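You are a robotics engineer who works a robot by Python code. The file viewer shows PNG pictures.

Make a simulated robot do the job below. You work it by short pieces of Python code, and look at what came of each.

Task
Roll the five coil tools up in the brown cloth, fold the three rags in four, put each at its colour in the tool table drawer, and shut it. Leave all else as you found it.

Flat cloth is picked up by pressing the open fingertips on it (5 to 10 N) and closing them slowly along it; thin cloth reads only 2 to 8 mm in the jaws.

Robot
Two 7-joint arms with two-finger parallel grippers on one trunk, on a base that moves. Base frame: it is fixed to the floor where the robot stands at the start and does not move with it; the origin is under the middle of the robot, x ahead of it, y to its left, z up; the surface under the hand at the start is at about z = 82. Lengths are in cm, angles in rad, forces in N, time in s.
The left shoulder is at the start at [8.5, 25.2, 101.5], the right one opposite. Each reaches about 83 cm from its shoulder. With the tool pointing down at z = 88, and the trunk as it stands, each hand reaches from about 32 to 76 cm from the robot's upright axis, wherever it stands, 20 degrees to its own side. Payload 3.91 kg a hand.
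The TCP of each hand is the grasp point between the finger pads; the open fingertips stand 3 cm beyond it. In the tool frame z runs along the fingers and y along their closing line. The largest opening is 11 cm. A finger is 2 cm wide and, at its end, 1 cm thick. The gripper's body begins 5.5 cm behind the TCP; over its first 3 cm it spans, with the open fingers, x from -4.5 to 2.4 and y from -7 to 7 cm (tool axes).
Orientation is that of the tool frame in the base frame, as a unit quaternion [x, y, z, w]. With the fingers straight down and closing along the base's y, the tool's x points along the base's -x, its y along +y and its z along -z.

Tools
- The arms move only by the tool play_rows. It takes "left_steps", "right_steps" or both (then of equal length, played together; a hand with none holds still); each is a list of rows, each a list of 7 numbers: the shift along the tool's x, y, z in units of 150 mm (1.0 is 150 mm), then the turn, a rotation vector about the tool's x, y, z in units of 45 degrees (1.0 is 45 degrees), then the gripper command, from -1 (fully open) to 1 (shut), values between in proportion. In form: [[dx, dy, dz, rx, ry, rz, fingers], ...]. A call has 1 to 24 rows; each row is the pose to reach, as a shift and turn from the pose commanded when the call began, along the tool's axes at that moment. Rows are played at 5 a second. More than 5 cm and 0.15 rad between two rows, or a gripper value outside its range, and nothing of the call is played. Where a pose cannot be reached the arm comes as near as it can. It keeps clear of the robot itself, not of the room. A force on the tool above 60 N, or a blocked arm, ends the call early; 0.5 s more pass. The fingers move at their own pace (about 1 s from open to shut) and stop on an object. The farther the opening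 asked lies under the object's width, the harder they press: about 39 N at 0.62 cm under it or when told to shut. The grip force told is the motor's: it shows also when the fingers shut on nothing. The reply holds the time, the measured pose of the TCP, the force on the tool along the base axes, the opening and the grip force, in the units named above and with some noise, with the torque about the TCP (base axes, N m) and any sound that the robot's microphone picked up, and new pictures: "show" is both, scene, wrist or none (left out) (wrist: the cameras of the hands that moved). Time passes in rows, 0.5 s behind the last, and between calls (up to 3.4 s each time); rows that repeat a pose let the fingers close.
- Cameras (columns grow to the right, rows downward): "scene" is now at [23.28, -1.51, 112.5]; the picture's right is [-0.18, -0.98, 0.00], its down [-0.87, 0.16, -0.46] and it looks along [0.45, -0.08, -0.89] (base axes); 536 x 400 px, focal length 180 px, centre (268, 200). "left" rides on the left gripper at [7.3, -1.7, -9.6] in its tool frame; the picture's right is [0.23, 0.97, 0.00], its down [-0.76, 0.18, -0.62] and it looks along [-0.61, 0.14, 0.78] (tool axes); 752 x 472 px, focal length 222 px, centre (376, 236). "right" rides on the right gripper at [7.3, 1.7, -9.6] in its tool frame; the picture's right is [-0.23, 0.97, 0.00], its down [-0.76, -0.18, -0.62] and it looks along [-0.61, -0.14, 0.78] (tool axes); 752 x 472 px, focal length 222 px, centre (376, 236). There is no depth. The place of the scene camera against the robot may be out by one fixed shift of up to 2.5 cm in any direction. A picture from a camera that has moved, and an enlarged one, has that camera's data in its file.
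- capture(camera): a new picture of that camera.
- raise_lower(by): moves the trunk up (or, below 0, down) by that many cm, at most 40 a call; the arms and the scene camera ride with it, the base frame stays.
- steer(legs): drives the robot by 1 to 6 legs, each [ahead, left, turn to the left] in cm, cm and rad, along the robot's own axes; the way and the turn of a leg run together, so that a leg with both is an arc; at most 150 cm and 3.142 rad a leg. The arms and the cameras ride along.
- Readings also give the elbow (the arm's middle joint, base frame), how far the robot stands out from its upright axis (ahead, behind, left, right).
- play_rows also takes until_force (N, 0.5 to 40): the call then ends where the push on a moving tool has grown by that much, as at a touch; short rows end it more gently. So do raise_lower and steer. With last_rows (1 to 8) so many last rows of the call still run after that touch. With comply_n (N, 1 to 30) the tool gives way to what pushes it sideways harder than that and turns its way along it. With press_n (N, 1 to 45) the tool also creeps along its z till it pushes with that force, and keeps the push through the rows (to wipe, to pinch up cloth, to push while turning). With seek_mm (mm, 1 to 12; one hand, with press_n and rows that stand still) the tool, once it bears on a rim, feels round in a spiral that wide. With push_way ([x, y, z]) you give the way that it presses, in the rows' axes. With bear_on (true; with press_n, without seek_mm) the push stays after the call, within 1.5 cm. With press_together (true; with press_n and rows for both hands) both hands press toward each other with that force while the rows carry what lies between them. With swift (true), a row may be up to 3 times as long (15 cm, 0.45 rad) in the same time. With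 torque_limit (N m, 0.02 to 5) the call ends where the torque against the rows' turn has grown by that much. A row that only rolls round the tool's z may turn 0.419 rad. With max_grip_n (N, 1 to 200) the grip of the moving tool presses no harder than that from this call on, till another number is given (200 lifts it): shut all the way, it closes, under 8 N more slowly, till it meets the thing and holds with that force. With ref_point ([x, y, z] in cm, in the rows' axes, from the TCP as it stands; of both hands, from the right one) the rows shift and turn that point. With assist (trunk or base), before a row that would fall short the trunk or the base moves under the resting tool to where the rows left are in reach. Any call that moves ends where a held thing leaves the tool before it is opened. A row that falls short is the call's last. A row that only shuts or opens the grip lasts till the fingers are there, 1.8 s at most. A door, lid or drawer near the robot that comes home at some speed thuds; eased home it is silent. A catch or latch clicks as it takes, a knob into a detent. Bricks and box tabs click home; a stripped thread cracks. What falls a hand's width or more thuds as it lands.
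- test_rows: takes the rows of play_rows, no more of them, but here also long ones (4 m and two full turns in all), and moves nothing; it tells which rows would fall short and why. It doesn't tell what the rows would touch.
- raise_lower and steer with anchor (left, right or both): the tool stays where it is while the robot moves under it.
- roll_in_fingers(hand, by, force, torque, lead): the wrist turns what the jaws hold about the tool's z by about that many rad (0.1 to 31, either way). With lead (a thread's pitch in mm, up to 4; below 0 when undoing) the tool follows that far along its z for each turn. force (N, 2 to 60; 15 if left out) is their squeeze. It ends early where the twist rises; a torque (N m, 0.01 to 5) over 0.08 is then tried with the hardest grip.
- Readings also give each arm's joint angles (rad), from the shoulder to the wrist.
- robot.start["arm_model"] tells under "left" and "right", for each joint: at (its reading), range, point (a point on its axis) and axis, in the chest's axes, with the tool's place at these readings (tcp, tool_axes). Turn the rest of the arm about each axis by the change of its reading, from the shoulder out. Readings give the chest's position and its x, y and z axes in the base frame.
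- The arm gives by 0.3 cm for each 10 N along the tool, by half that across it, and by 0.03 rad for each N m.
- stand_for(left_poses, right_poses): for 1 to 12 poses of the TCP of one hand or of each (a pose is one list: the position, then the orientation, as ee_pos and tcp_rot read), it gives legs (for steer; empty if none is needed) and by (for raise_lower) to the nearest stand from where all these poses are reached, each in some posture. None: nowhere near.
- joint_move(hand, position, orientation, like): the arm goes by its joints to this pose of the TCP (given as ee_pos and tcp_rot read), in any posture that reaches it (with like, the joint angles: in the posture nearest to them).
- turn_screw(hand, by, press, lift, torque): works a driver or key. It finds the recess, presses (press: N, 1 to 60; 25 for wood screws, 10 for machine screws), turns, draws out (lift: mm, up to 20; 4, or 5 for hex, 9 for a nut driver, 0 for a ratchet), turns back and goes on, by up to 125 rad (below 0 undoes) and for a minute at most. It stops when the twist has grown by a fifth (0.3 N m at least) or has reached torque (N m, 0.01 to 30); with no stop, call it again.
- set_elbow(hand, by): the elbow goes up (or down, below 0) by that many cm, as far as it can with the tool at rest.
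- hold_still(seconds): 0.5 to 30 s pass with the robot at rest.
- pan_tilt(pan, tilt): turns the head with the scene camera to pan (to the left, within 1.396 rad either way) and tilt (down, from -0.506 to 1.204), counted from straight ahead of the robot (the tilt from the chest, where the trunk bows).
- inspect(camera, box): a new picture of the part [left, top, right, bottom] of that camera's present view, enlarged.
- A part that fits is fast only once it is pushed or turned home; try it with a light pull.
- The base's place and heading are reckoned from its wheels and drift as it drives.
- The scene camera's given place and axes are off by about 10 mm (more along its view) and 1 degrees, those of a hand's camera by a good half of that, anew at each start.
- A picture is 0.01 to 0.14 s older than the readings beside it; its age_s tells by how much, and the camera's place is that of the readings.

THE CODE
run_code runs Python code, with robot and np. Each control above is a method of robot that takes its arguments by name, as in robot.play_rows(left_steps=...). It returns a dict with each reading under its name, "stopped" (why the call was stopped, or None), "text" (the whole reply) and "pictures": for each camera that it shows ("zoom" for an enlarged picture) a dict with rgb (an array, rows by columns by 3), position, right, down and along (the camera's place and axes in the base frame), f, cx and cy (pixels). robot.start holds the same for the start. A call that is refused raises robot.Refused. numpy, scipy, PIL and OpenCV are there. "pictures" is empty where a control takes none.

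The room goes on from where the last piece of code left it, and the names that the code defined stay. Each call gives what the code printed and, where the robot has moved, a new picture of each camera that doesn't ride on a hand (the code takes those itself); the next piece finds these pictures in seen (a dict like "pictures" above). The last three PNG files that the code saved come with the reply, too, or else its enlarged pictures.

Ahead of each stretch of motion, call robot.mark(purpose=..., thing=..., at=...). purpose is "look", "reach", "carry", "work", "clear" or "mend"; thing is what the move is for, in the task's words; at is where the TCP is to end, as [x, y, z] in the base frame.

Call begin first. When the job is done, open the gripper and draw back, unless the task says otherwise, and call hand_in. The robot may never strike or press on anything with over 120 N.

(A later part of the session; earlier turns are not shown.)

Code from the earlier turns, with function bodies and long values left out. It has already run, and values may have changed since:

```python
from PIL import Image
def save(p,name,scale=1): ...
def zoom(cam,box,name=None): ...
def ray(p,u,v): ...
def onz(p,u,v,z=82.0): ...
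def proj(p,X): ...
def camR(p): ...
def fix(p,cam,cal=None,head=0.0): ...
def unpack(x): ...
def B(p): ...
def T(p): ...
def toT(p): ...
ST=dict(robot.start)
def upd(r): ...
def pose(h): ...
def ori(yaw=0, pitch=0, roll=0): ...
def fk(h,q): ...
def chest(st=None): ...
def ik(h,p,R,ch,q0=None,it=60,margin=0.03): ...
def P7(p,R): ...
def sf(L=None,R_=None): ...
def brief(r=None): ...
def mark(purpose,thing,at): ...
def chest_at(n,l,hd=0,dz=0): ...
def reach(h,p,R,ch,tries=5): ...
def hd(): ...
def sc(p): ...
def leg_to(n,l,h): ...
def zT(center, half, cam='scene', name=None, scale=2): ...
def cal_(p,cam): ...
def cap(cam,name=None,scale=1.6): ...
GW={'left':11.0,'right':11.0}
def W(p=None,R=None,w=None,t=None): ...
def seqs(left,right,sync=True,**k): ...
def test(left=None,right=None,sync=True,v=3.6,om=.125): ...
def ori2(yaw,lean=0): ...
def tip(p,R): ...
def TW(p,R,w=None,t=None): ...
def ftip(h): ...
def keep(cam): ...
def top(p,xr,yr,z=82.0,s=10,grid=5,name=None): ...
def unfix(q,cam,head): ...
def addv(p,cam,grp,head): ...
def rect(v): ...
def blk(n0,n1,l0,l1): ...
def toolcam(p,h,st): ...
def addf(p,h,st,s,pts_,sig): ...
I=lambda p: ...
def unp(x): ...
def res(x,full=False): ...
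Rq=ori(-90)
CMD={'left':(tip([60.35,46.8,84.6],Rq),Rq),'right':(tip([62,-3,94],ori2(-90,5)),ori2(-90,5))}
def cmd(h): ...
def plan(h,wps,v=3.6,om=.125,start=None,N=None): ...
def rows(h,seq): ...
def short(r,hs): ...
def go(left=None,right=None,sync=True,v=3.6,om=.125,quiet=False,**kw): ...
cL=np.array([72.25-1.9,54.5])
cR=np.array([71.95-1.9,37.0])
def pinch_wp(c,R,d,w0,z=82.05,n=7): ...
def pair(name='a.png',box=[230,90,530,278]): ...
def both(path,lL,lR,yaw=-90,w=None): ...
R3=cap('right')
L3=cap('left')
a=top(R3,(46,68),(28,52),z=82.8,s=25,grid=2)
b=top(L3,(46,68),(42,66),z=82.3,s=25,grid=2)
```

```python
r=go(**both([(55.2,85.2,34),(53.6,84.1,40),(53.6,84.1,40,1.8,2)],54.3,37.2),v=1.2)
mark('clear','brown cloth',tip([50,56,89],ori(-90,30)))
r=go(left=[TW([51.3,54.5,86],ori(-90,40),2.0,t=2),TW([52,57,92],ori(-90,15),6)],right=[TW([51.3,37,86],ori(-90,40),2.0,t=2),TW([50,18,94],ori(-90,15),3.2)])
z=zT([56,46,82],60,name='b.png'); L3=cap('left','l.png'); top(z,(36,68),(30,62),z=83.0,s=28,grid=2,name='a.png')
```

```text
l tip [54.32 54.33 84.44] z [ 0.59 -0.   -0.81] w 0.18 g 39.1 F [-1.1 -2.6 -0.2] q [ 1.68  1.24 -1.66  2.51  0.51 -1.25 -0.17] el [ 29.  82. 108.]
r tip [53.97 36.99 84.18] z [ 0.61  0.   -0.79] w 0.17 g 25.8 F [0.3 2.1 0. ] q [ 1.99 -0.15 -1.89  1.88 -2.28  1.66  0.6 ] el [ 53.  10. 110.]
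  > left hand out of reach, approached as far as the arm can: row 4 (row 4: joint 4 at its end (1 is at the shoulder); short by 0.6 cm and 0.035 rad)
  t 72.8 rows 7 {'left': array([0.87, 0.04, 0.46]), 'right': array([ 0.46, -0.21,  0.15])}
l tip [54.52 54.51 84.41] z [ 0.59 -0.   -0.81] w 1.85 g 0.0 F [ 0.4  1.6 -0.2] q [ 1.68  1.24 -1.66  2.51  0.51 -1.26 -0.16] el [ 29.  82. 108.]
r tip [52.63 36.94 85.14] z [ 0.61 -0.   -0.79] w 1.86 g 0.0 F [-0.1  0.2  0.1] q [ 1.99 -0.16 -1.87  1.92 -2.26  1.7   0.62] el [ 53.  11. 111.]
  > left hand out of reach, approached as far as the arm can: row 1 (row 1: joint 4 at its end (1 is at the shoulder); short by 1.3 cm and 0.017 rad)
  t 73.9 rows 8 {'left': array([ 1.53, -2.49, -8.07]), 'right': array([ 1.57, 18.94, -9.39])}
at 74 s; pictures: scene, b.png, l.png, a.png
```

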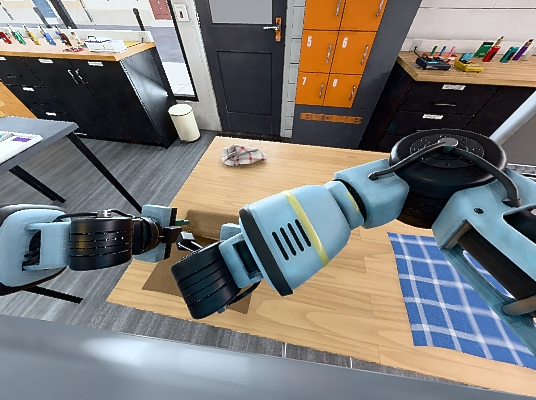

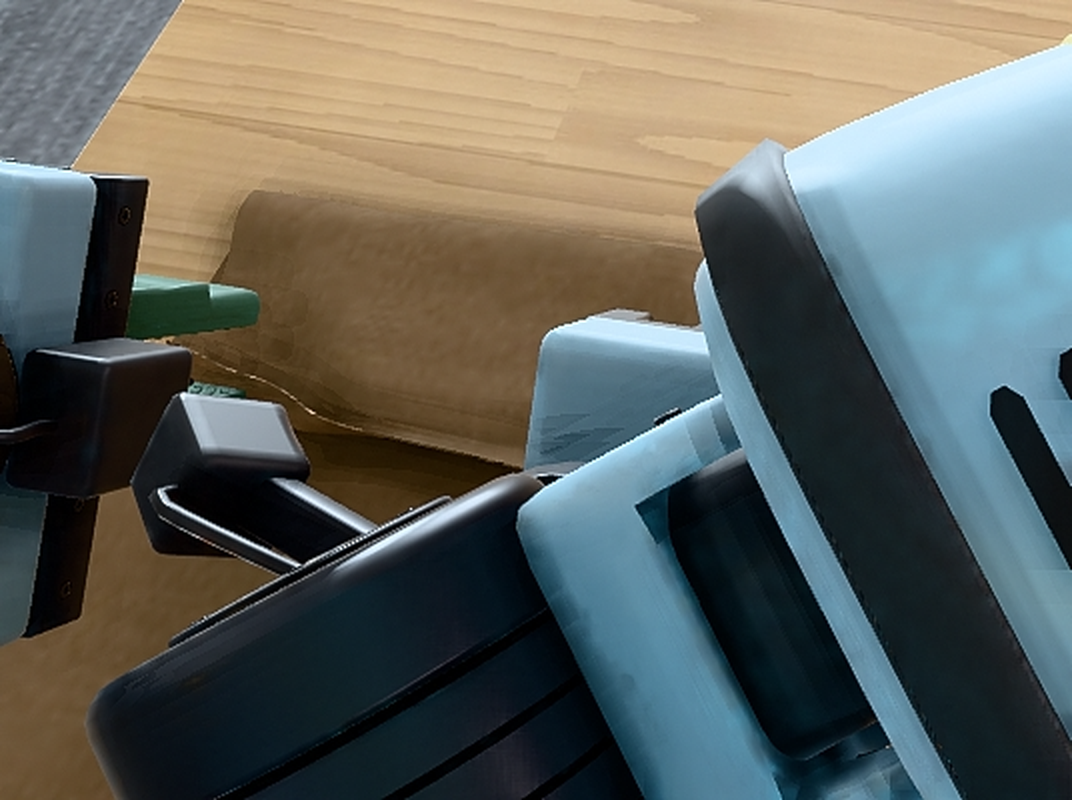

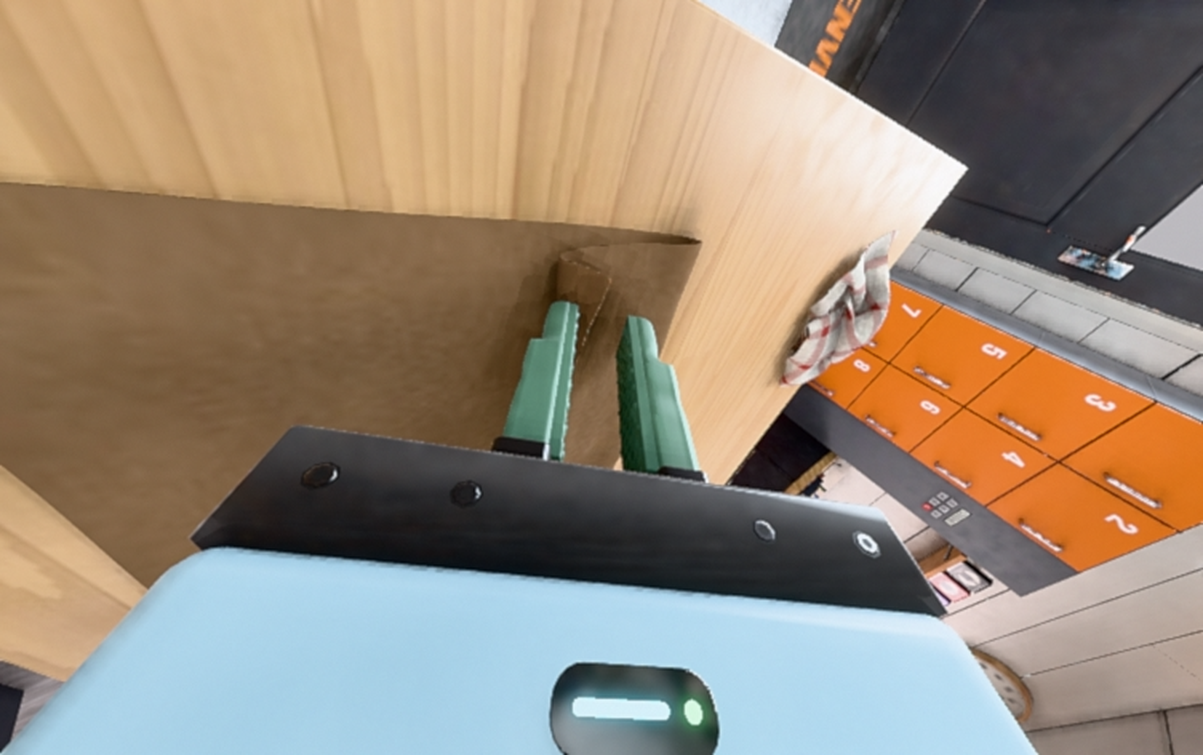

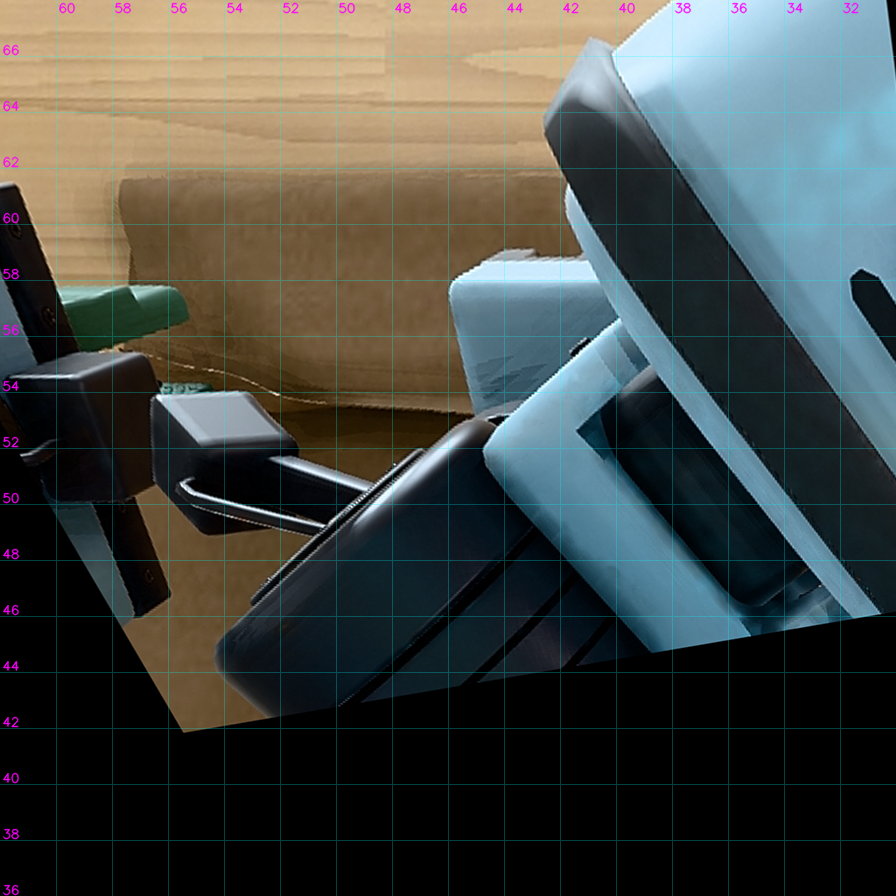

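```python
CMD.clear(); GW['left']=1.87; GW['right']=1.87
def go(left=None,right=None,sync=True,v=3.6,om=.125,quiet=False,check=True,**kw):
    S,n=seqs(left,right,sync,v=v,om=om); k=int(np.ceil(n/24)); cuts=np.linspace(0,n,k+1).round().astype(int)
    if check:
        idx=np.unique(np.linspace(0,n-1,min(n,24)).round().astype(int))
        t=robot.test_rows(**{h+'_steps':rows(h,[S[h][i] for i in idx]) for h in S})
        if 'every row is in reach' not in t['text']: raise RuntimeError('not played (%d rows): '%n+t['text'])
    for a,b in zip(cuts[:-1],cuts[1:]):
        r=upd(robot.play_rows(**{h+'_steps':rows(h,S[h][a:b]) for h in S},**kw))
        fell='out of reach' in r['text']
        for h in S:
            GW[h]=S[h][b-1][2]
            if r.get('stopped') or fell or 'press_n' in kw or 'comply_n' in kw: CMD.pop(h,None)
            else: CMD[h]=S[h][b-1][:2]
            if fell and ST[h+'_grasp_force']>3: GW[h]=0
            elif fell: GW[h]=ST[h+'_width']
        if r.get('stopped') or fell: break
    if not quiet or r.get('stopped') or fell:
        short(r,list(S)); print('  t',ST['clock'],'rows',n,{h:np.round(pose(h)[0]-S[h][-1][0],2) for h in S})
    if fell: raise RuntimeError('fell short')
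    return r
def sweep(h,stand,poses,q0=None):
    ch=chest_at(*stand); q=q0 if q0 is not None else ST[h+'_joint angles']; out=[]
    for p,R in poses:
        q,e,el=ik(h,p,R,ch,q,it=80,margin=0.01); out.append('%.1f(%d)'%(e,el[2]))
    return ' '.join(out)
for stand in ((13.4,25.6,3.5),(8,27,3.5),(4,28,3.5)):
    print(stand)
    for h in ('left','right'):
        for n0 in (57,):
            print('  ',h,'fwd',sweep(h,stand,[(tip([n0-a/15,46.5,82.3+2.6*np.sin(np.radians(abs(a)))],ori(-90,a)),ori(-90,a)) for a in (0,20,40,55,70,85)]))
            print('  ',h,'back',sweep(h,stand,[(tip([n0-2-a/30,46.5,82.3+2.6*np.sin(np.radians(abs(a)))],ori(-90,a)),ori(-90,a)) for a in (0,-20,-35,-50,-60)]))
pair(box=[200,60,560,286])
```

```text
(13.4, 25.6, 3.5)
   left fwd 0.0(107) 0.0(107) 0.2(105) 1.8(102) 0.4(99) 0.0(97)
   left back 0.0(107) 0.0(107) 0.0(106) 0.0(106) 0.0(109)
   right fwd 0.0(107) 0.0(109) 0.0(108) 0.2(100) 3.2(102) 7.1(104)
   right back 0.0(107) 0.7(107) 2.9(106) 5.5(106) 7.3(105)
(8, 27, 3.5)
   left fwd 0.0(107) 0.0(107) 0.0(105) 0.0(103) 0.0(100) 0.0(97)
   left back 0.0(107) 0.0(107) 0.0(107) 0.0(108) 2.4(109)
   right fwd 0.0(108) 0.0(110) 0.0(111) 0.0(108) 0.9(104) 4.8(106)
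   right back 0.0(107) 1.8(107) 4.6(107) 7.6(106) 9.6(106)
(4, 28, 3.5)
   left fwd 0.0(107) 0.0(107) 0.0(106) 0.0(103) 0.0(101) 0.0(98)
   left back 0.0(107) 0.0(107) 0.0(107) 2.1(108) 5.0(108)
   right fwd 0.3(107) 0.0(109) 0.0(110) 0.0(110) 0.0(106) 3.3(106)
   right back 0.0(108) 3.1(108) 6.2(108) 9.4(107) 11.5(106)
at 74 s; pictures: a.png
```

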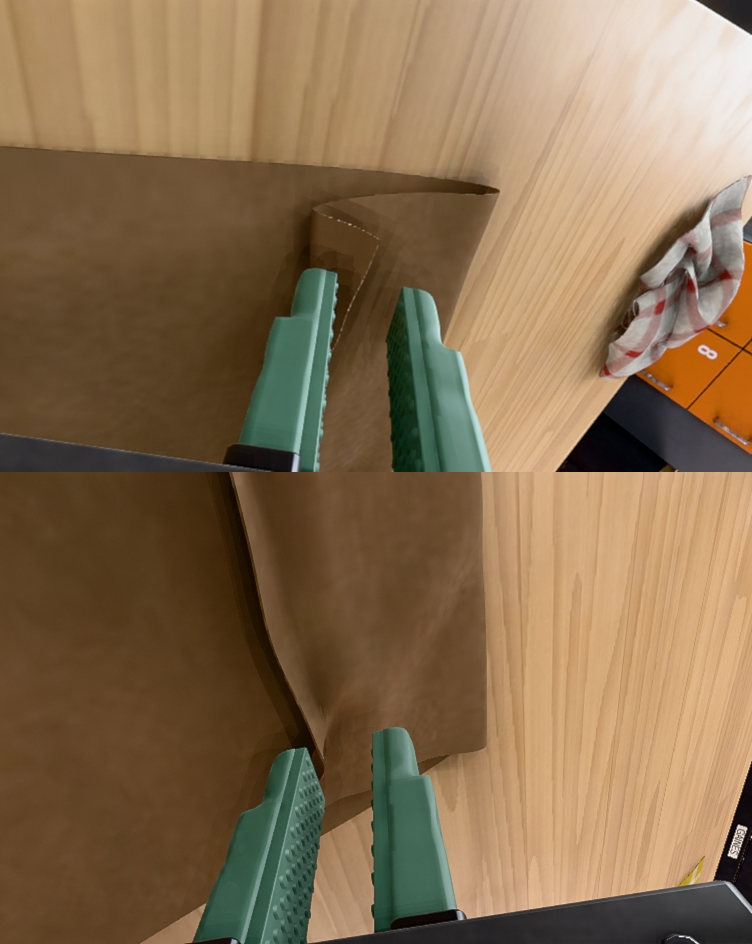

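```python
mark('clear','brown cloth',[46.8,55.5,86.8])
r=upd(robot.steer(legs=[[-6,1.0,0]])); brief(r); CMD.clear()
mark('reach','the bundle of tools',tip([56.5,47,88],Rq))
r=go(left=[TW([50,54,88],ori(-90,25),6),TW([55.5,47.5,90],Rq,10.5)],right=[TW([47,30,90],ori(-90,30),3.2),TW([48,8,95],ori(-90,10),3.2)])
z=zT([54,46,82],60,name='b.png'); L3=cap('left','l.png'); top(z,(36,68),(30,62),z=83.0,s=28,grid=2,name='a.png')
```

```text
l p [46.45 55.16 86.8 ] z [ 0.59 -0.   -0.8 ] y [0.8  0.   0.59] w 1.85 g 0.0 F [ 0.2  0.8 -0.7] q [ 1.67  1.24 -1.66  2.51  0.51 -1.25 -0.16] el [ 23.  83. 108.]
r p [44.51 37.52 87.38] z [ 0.62 -0.   -0.79] y [0.79 0.01 0.62] w 1.86 g 0.1 F [ 0.1 -0.3  0.7] q [ 2.   -0.16 -1.87  1.92 -2.26  1.7   0.62] el [ 47.  11. 111.]
t 75.3 base [ 7.2 26.1] 3.3 chest [ 11.8  26.4 114.2] [ 0.84 -0.29 -0.46] [-39.7, 11.8]
l tip [55.48 47.16 89.92] z [-0. -0. -1.] w 10.54 g 0.0 F [0.3 0.1 0.6] q [ 1.96  0.71 -1.5   1.84  1.52 -1.6  -0.5 ] el [ 38.  73. 111.]
r tip [48.24  8.19 95.09] z [ 0.18  0.   -0.98] w 3.18 g 0.0 F [ 0.6  0.8 -0.6] q [ 2.16  0.93 -1.57  2.36 -1.63  1.57 -0.09] el [ 39. -22. 116.]
  t 77.6 rows 9 {'left': array([-0.02, -0.34, -0.08]), 'right': array([0.24, 0.19, 0.09])}
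at 78 s; pictures: scene, b.png, l.png, a.png
```

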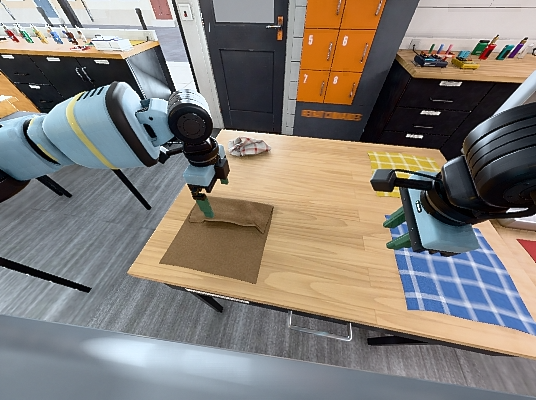

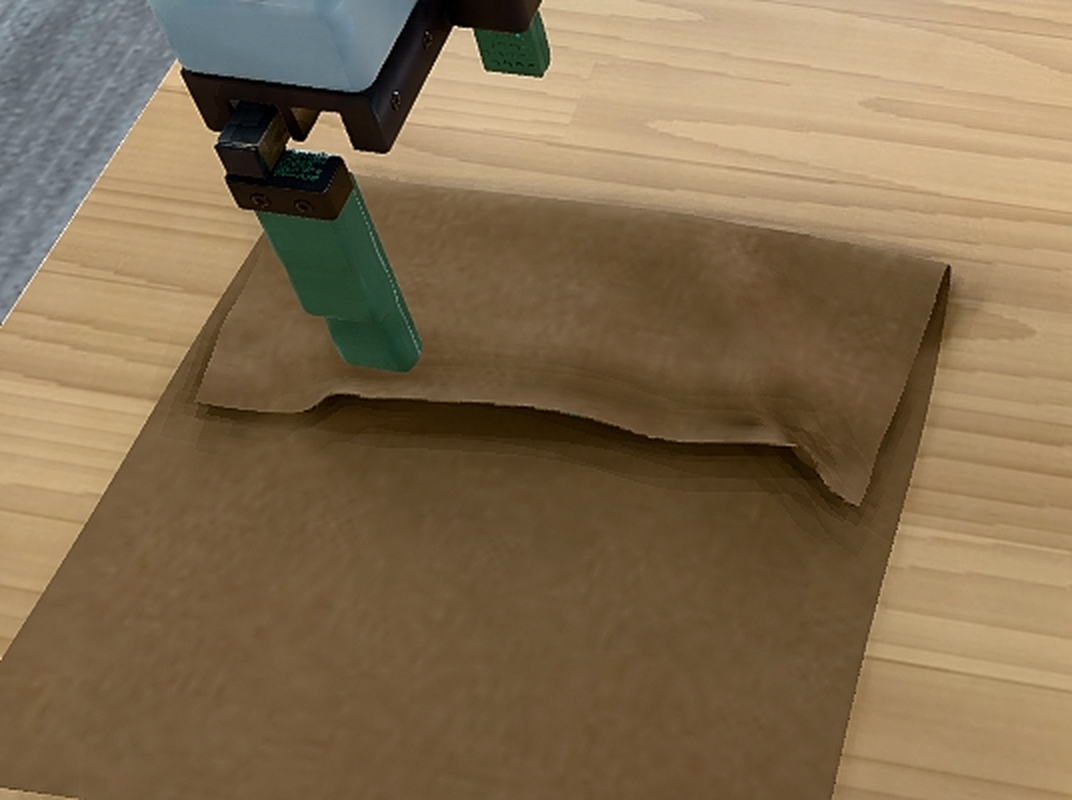

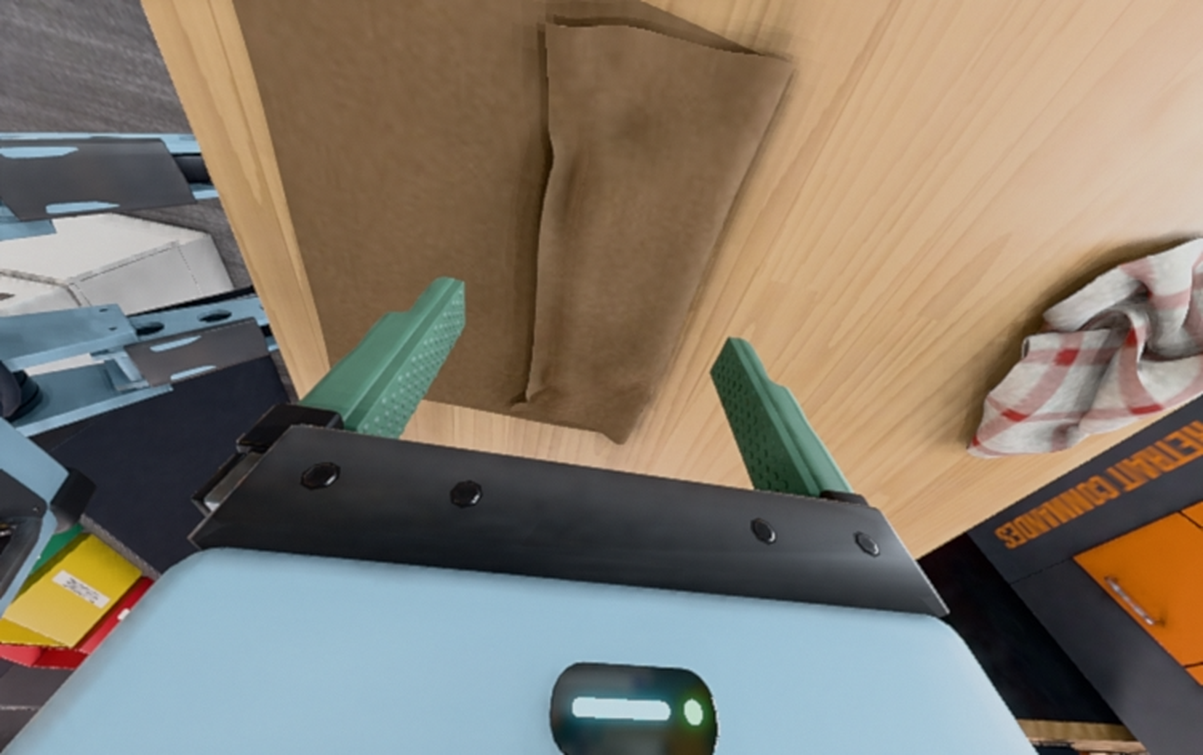

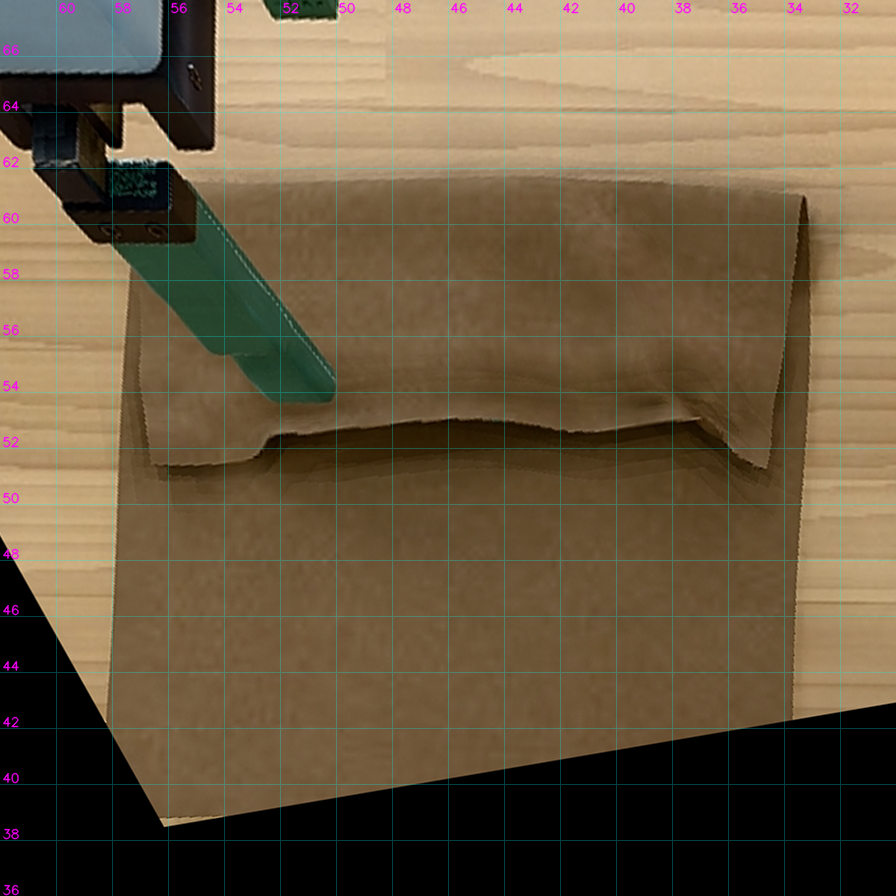

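```python
z=zT([44,46,82],66); top(z,(33,56),(30,62),z=82.1,s=35,grid=1,name='a.png')
cL=np.array([38.7+1.9,54.8]); cR=np.array([38.5+1.9,37.3])
Lw=[TW([43,54,88],Rq,3.2),TW([*cL,82.7],Rq,t=3)]; Rw=[TW([42,31,88],Rq,3.2),TW([*cR,82.7],Rq,t=3)]
test(left=Lw,right=Rw)
for pe in (0,-12,-20):
    bb=both([(43.5,87,10),(48,92.5,10),(55,94.5,5),(61,91,pe*.6),(64.5,83.5,pe)],54.8,37.3)
    test(left=Lw+bb['left'],right=Rw+bb['right'])
```

```text
10 rows: every row is in reach
20 rows: every row is in reach
20 rows: right hand would fall short: row 19, 20 (row 19: the arm would meet the robot's body; short by 1.3 cm and 0.017 rad; no clear posture reaches the last pose from here; it does with the base 10.0 cm ahead and 0.0 to the left; it does with the tool turned by [0.192, -0.471, -0.07] rad about the base axes; with assist the robot looks for a place from which the rows are in reach)
21 rows: right hand would fall short: row 19, 20, 21 (row 19: the arm would meet the robot's body; short by 0.5 cm and 0.017 rad; no clear posture reaches the last pose from here; it does with the base 10.0 cm ahead and 0.0 to the left; it does with the tool turned by [0.175, -0.471, -0.122] rad about the base axes; with assist the robot looks for a place from which the rows are in reach)
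at 78 s; pictures: scene, a.png
```

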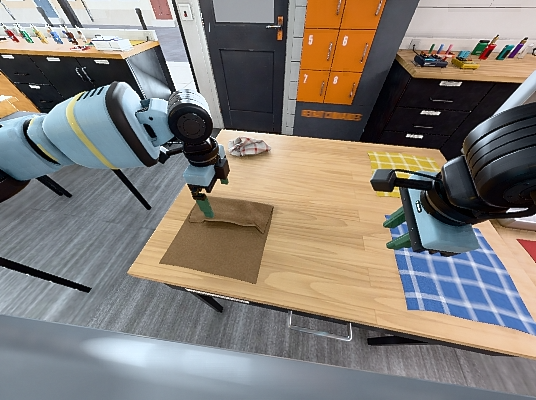

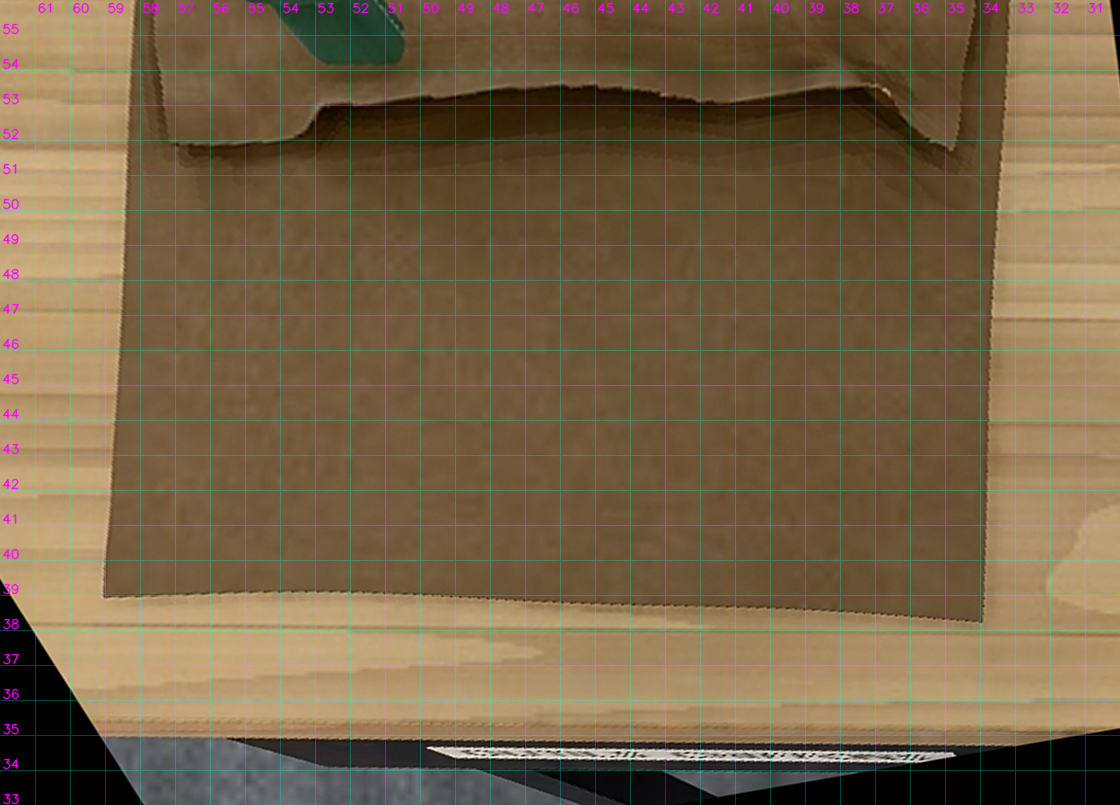

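```python
w0=2.7
cL=np.array([39.0+.3+w0/2,56.0]); cR=np.array([38.45+.3+w0/2,36.4])
mark('reach','near edge of the brown cloth',[*cL,85.1])
r=go(left=[TW([43,55,87.5],Rq,w0),TW([*cL,82.6],Rq,t=3)],right=[TW([41.5,31,87.5],Rq,w0),TW([*cR,82.6],Rq,t=3)])
L3=cap('left'); R3=cap('right')
a=top(L3,(34,47),(49,63),z=82.1,s=40,grid=1); b=top(R3,(34,47),(29,43),z=82.1,s=40,grid=1)
Image.fromarray(np.hstack([a,b])).save('a.png')
```

```text
l tip [40.81 55.91 82.55] z [ 0. -0. -1.] w 2.75 g 0.0 F [ 0.5  0.5 -0.3] q [ 1.74  1.19 -1.58  2.36  1.29 -1.45 -0.44] el [ 25.  82. 109.]
r tip [40.24 36.46 82.67] z [ 0.  0. -1.] w 2.67 g 0.0 F [ 0.3 -0.1  1.5] q [ 1.91 -0.02 -1.72  1.82 -1.74  1.46  0.34] el [ 48.   7. 109.]
  t 80.2 rows 10 {'left': array([ 0.16, -0.09, -0.05]), 'right': array([0.14, 0.06, 0.07])}
at 80 s; pictures: scene, a.png
```

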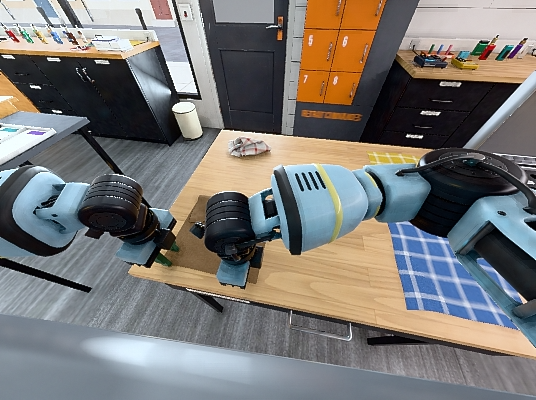

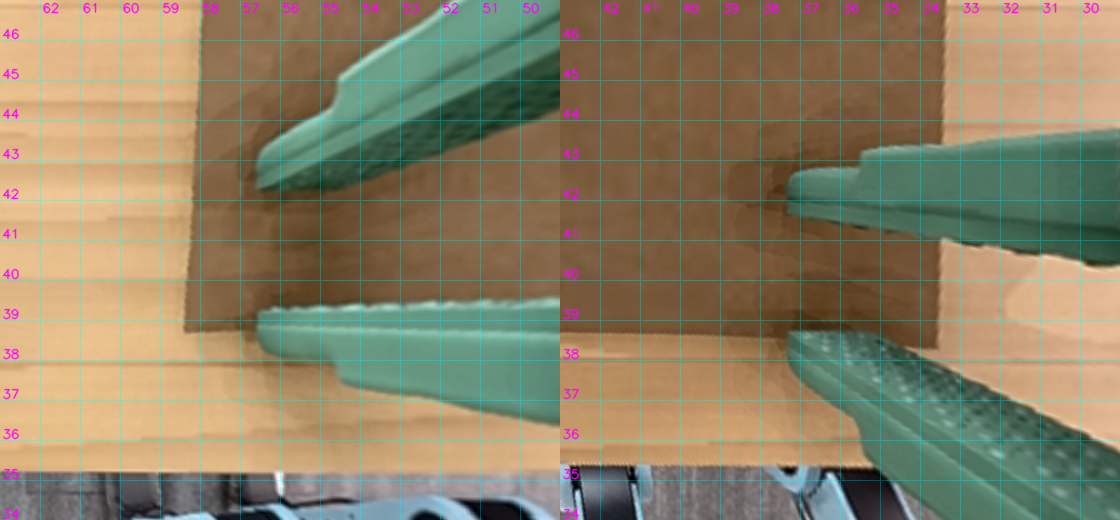

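```python
cL=cL-[.2,0]
mark('work','pinch the near edge of the brown cloth',[cL[0]+1.2,cL[1],85.0])
r=go(left=pinch_wp(cL,Rq,[1,0],w0,n=6),right=pinch_wp(cR,Rq,[1,0],w0,n=6),press_n=6)
pair()
```

```text
l tip [41.68 55.83 82.16] z [-0. -0. -1.] w 0.17 g 0.0 F [-0.8 -2.7  6.9] q [ 1.73  1.17 -1.56  2.32  1.29 -1.45 -0.46] el [ 26.  82. 108.]
r tip [41.27 36.66 82.15] z [-0.    0.01 -1.  ] w 0.65 g 23.2 F [-1.4  1.5  6.3] q [ 1.9  -0.01 -1.73  1.79 -1.74  1.45  0.3 ] el [ 48.   6. 108.]
  t 93.0 rows 12 {'left': array([ 0.03, -0.16,  0.11]), 'right': array([-0.02,  0.23,  0.1 ])}
at 93 s; pictures: scene, a.png
```

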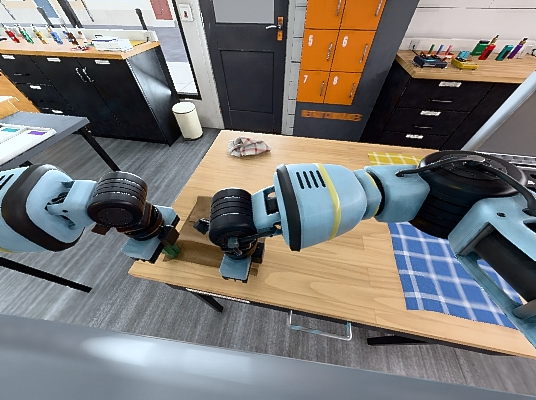

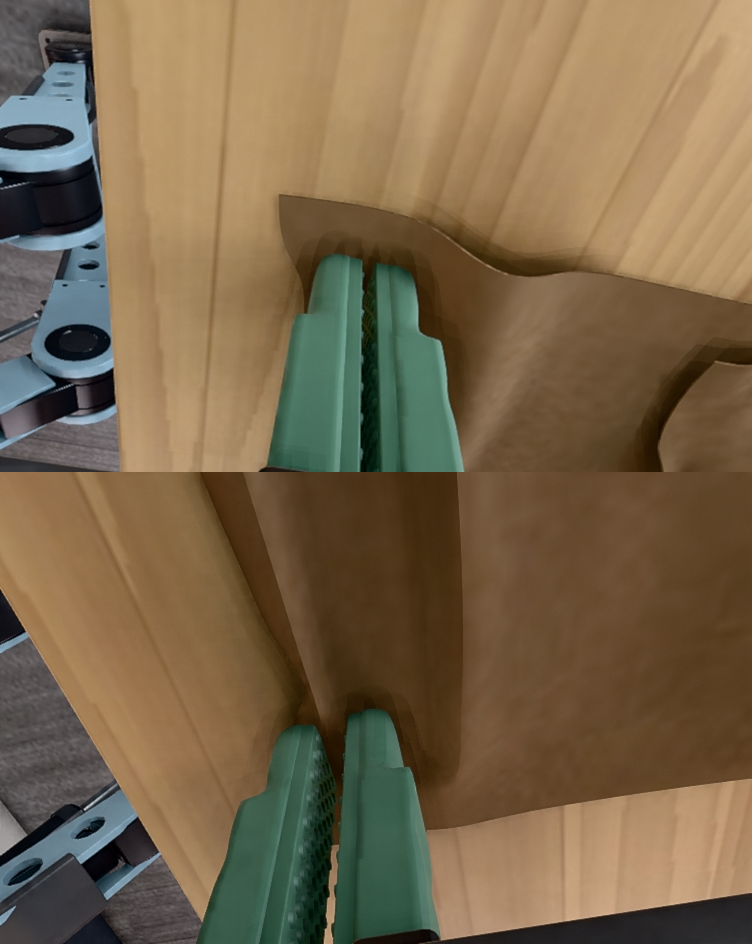

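```python
print(r['text'])
pair(box=[320,150,440,225]); z=zT([44,46,82],66,name='b.png')
L3=cap('left'); R3=cap('right')
a=top(L3,(34,56),(44,63),z=82.1,s=30,grid=1); b=top(R3,(34,56),(29,48),z=82.1,s=30,grid=1)
Image.fromarray(np.hstack([a,b])).save('c.png')
```

```text
clock: 93.0
left_ee_pos: [59.69, 35.95, 85.16]
left_tcp_rot: [0.831, 0.557, -0.001, 0.0]
left_force: [-1.8, -2.2, 6.9]
left_mean force: [-0.33, -1.71, 6.02]
left_ft_torque: [0.01, 0.09, 0.01]
left_width: 0.17
left_grasp_force: 0.0
left_joint angles: [1.726, 1.166, -1.562, 2.316, 1.292, -1.449, -0.464]
left_elbow: [54.88, 66.17, 108.31]
right_ee_pos: [52.06, 18.32, 85.15]
right_tcp_rot: [0.828, 0.56, 0.003, -0.003]
right_force: [-0.7, 1.9, 6.3]
right_mean force: [-0.66, 1.63, 6.09]
right_ft_torque: [0.03, 0.08, 0.03]
right_width: 0.65
right_grasp_force: 23.2
right_joint angles: [1.895, -0.01, -1.726, 1.787, -1.745, 1.447, 0.3]
right_elbow: [46.58, -12.14, 108.09]
left joints allow a turn about the tool's z of: [2.443, -3.491]
right joints allow a turn about the tool's z of: [2.967, -3.316]
trunk travel left (down, up): [-39.7, 11.8]
robot x, y, heading: [16.52, 21.5, -0.33]
stands out: [45.6, 29.2, 60.9, 30.8]
chest position: [21.0, 20.02, 114.37]
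chest axes: [[0.8439, -0.2884, -0.4525], [0.3235, 0.9462, 0.0003], [0.428, -0.1466, 0.8918]]
head pan, tilt: [0.099, 0.901]
at 93 s; pictures: a.png, b.png, c.png
```

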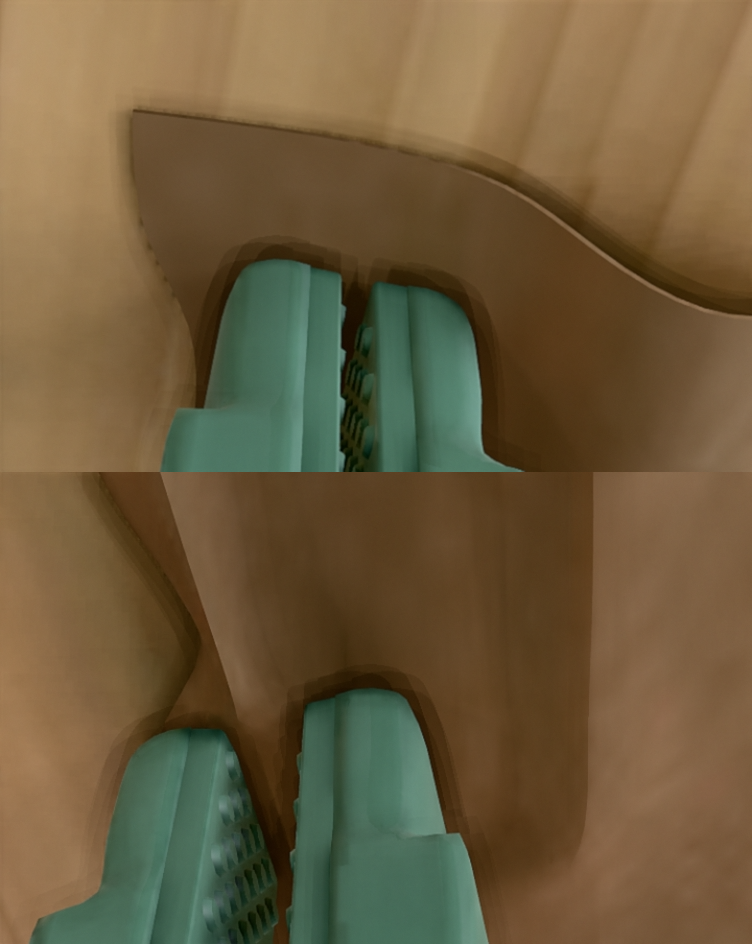

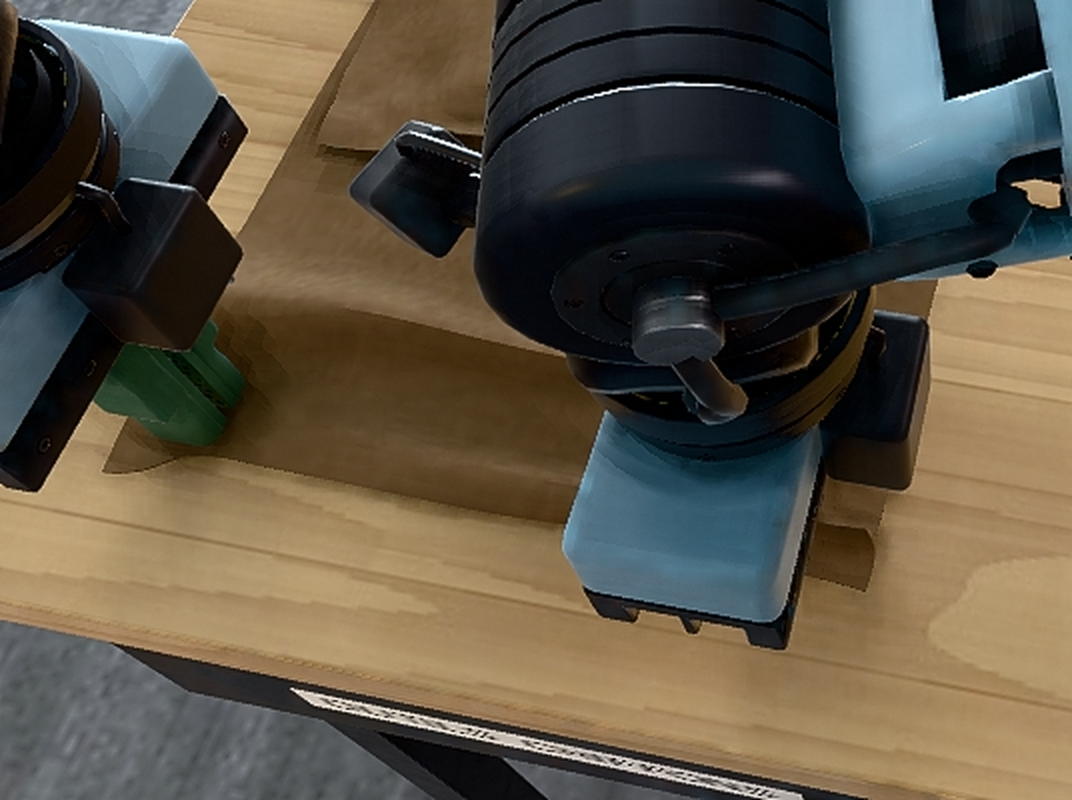

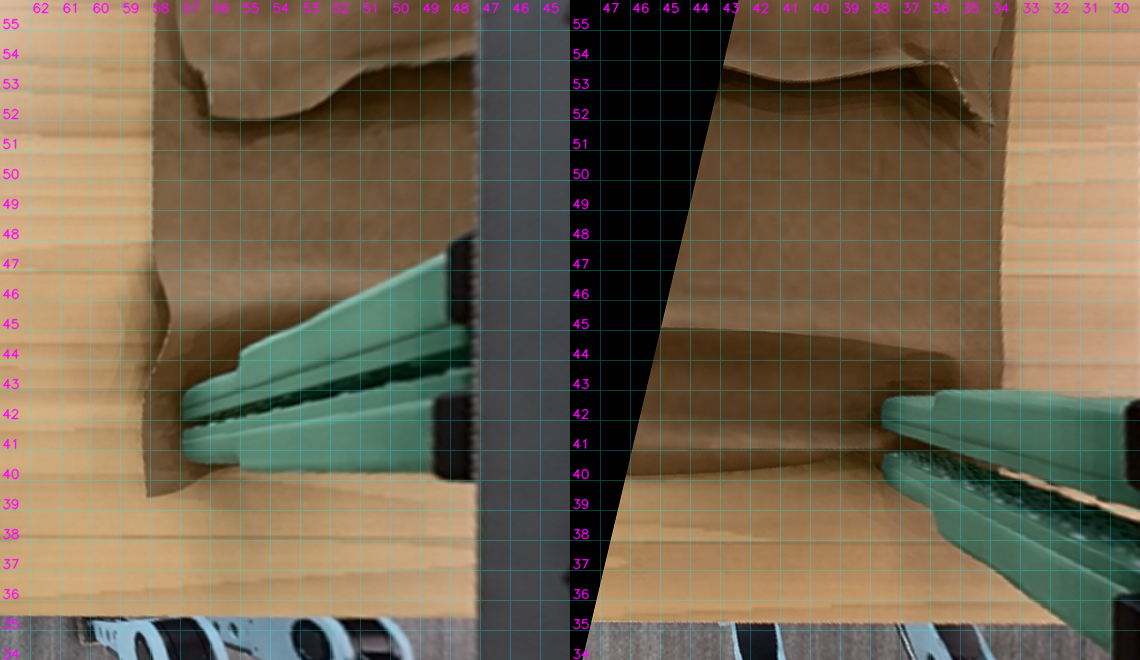

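```python
mark('mend','pinch the near edge of the brown cloth',[42.3,55.3,85.7])
r=go(left=[TW([41.7,55.8,82.9],Rq,0.2,t=1.5),TW([42.3,55.3,82.9],Rq,4.2,t=3)],right=[TW([41.4,36.6,83.6],Rq,0,t=4)])
pair(); L3=cap('left'); R3=cap('right')
a=top(L3,(34,56),(44,63),z=82.1,s=30,grid=1); b=top(R3,(34,56),(29,48),z=82.1,s=30,grid=1)
Image.fromarray(np.hstack([a,b])).save('c.png')
```

```text
l tip [42.38 55.5  82.52] z [-0. -0. -1.] w 4.24 g 0.1 F [-0.1  0.3  0. ] q [ 1.74  1.15 -1.55  2.3   1.31 -1.46 -0.46] el [ 26.  82. 109.]
r tip [41.47 36.35 83.27] z [ 0.   -0.01 -1.  ] w 0.17 g 39.9 F [-1.2  1.3  0.5] q [ 1.92 -0.01 -1.71  1.79 -1.72  1.48  0.31] el [ 48.   7. 109.]
  t 94.5 rows 5 {'left': array([ 0.08,  0.21, -0.38]), 'right': array([ 0.07, -0.22, -0.33])}
at 95 s; pictures: scene, a.png, c.png
```

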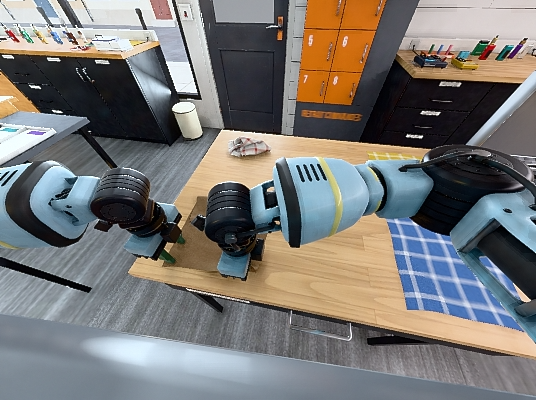

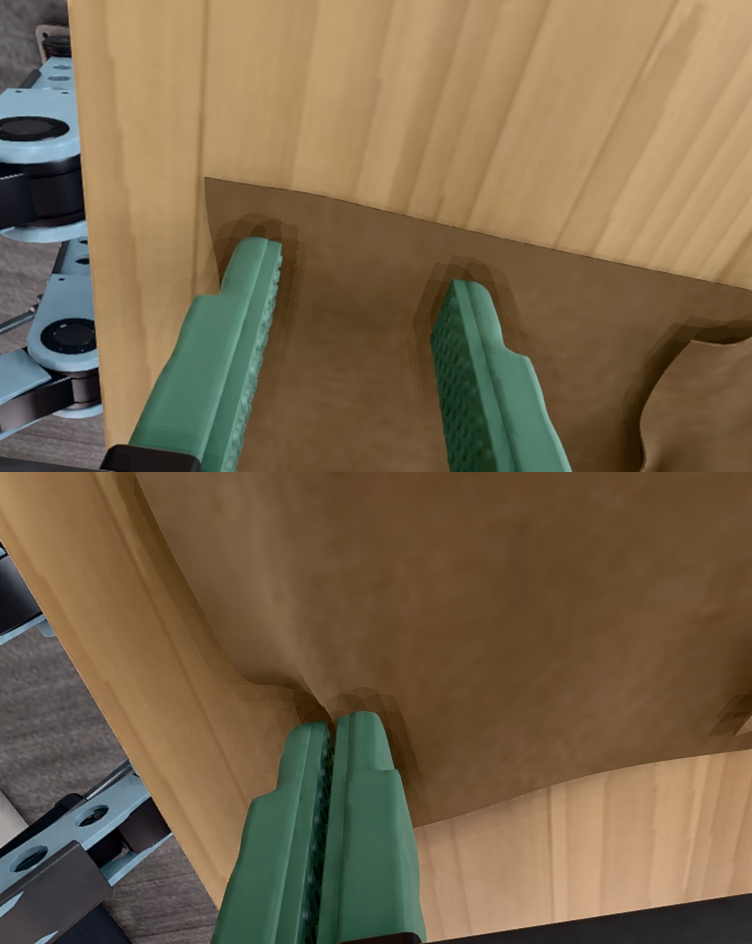

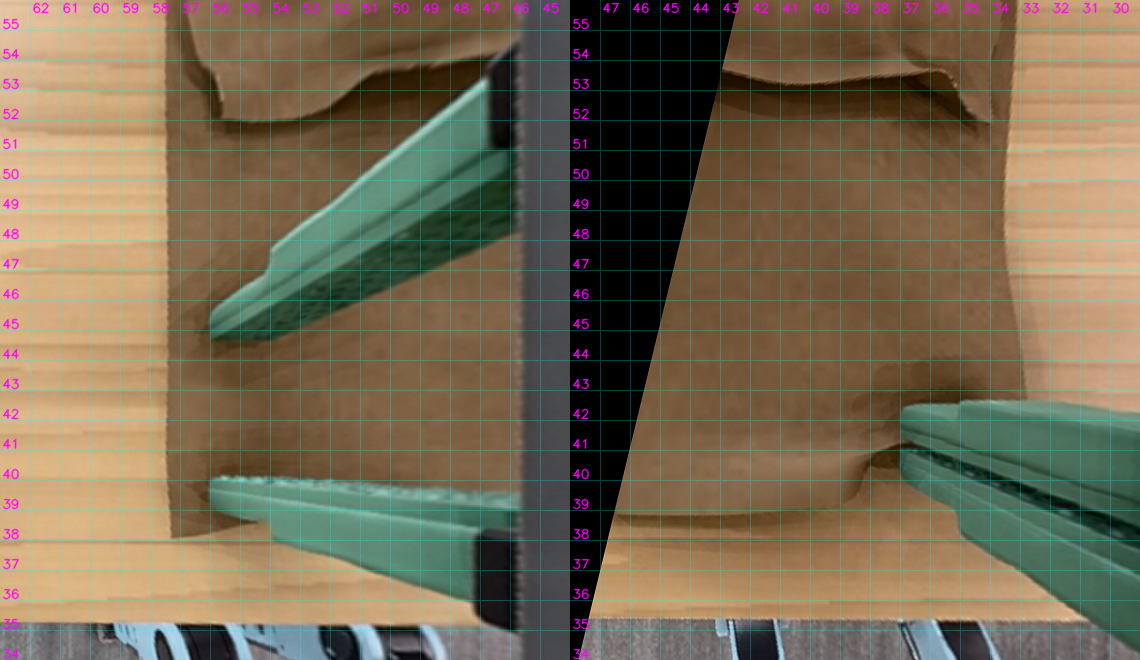

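```python
w0=4.0; cL=np.array([38.55+.5+w0/2,55.2])
r=go(left=[TW([*cL,82.6],Rq,w0,t=2)]+pinch_wp(cL,Rq,[1,0],w0,n=7)[0:],press_n=8)
pair()
```

```text
l tip [42.88 55.48 82.15] z [-0.  0. -1.] w 0.18 g 17.7 F [-2.3  0.3  7.5] q [ 1.72  1.13 -1.54  2.28  1.3  -1.46 -0.46] el [ 27.  82. 108.]
  t 107.5 rows 15 {'left': array([-0.01,  0.28,  0.1 ])}
at 108 s; pictures: scene, a.png
```

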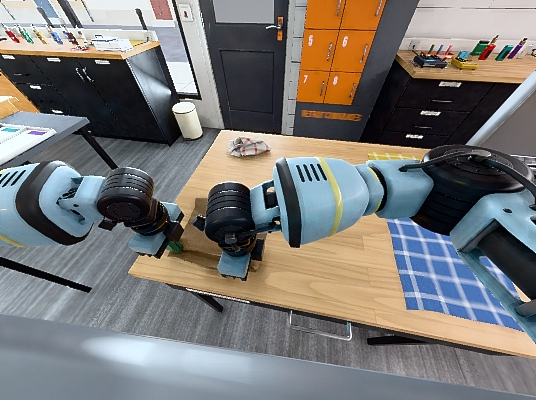

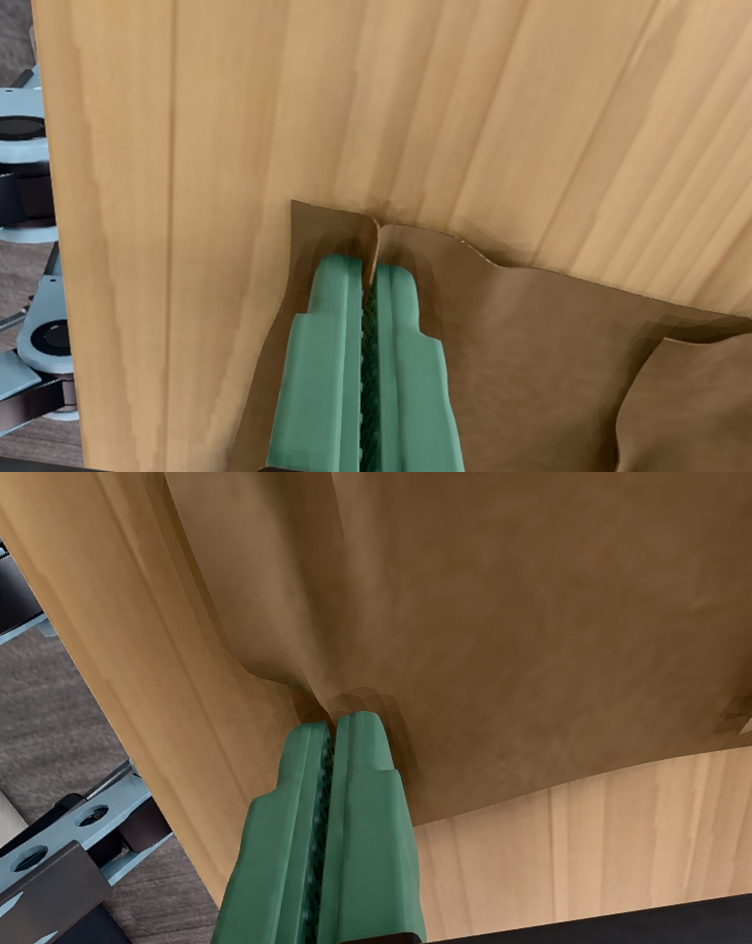

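```python
def invol(Lm,l,c=(54.85,83.0),rr=1.0,angs=(25,55,90,125,155),k=.96,pit=(8,10,8,6,5)):
    out=[]
    for a,p in zip(angs,pit):
        A=np.radians(a); f=(Lm-rr*A)*k
        t=np.array([c[0]-rr*np.sin(A),c[1]-rr*np.cos(A)])+f*np.array([-np.cos(A),np.sin(A)])
        out.append(TW([t[0],l,t[1]],ori(-90,p),0,t=2))
    return out
Lw=invol(12.3,55.2); Rw=invol(14.0,36.8)
for w in Lw+Rw: print(np.round(w['p'],1),end=' ')
mark('work','roll the brown cloth over the tools',Lw[-1]['p'])
r=go(left=Lw,right=Rw)
pair(box=[150,0,620,295]); z=zT([56,46,82],60,name='b.png')
```

```text
[43.7 55.2 89.9] [47.3 55.2 94.3] [53.4 55.2 96.3] [59.3 55.2 94.5] [62.5 55.2 90.8] [42.2 36.8 90.6] [46.3 36.8 95.6] [53.4 36.8 97.9] [60.2 36.8 95.9] [64.  36.8 91.5] l tip [62.67 55.14 87.42] z [ 0.09  0.   -1.  ] w 0.21 g 17.9 F [-0.1  0.2  0.9] q [ 1.87  0.78 -1.44  1.61  1.39 -1.52 -0.81] el [ 37.  74. 109.]
r tip [64.51 36.59 88.1 ] z [ 0.09 -0.   -1.  ] w 0.17 g 39.0 F [-0.2  0.5 -0.2] q [ 2.   -0.11 -1.61  0.99 -1.67  1.49 -0.4 ] el [ 48.   9. 112.]
  t 110.0 rows 10 {'left': array([-0.11, -0.06, -0.38]), 'right': array([ 0.26, -0.2 , -0.39])}
at 111 s; pictures: scene, a.png, b.png
```

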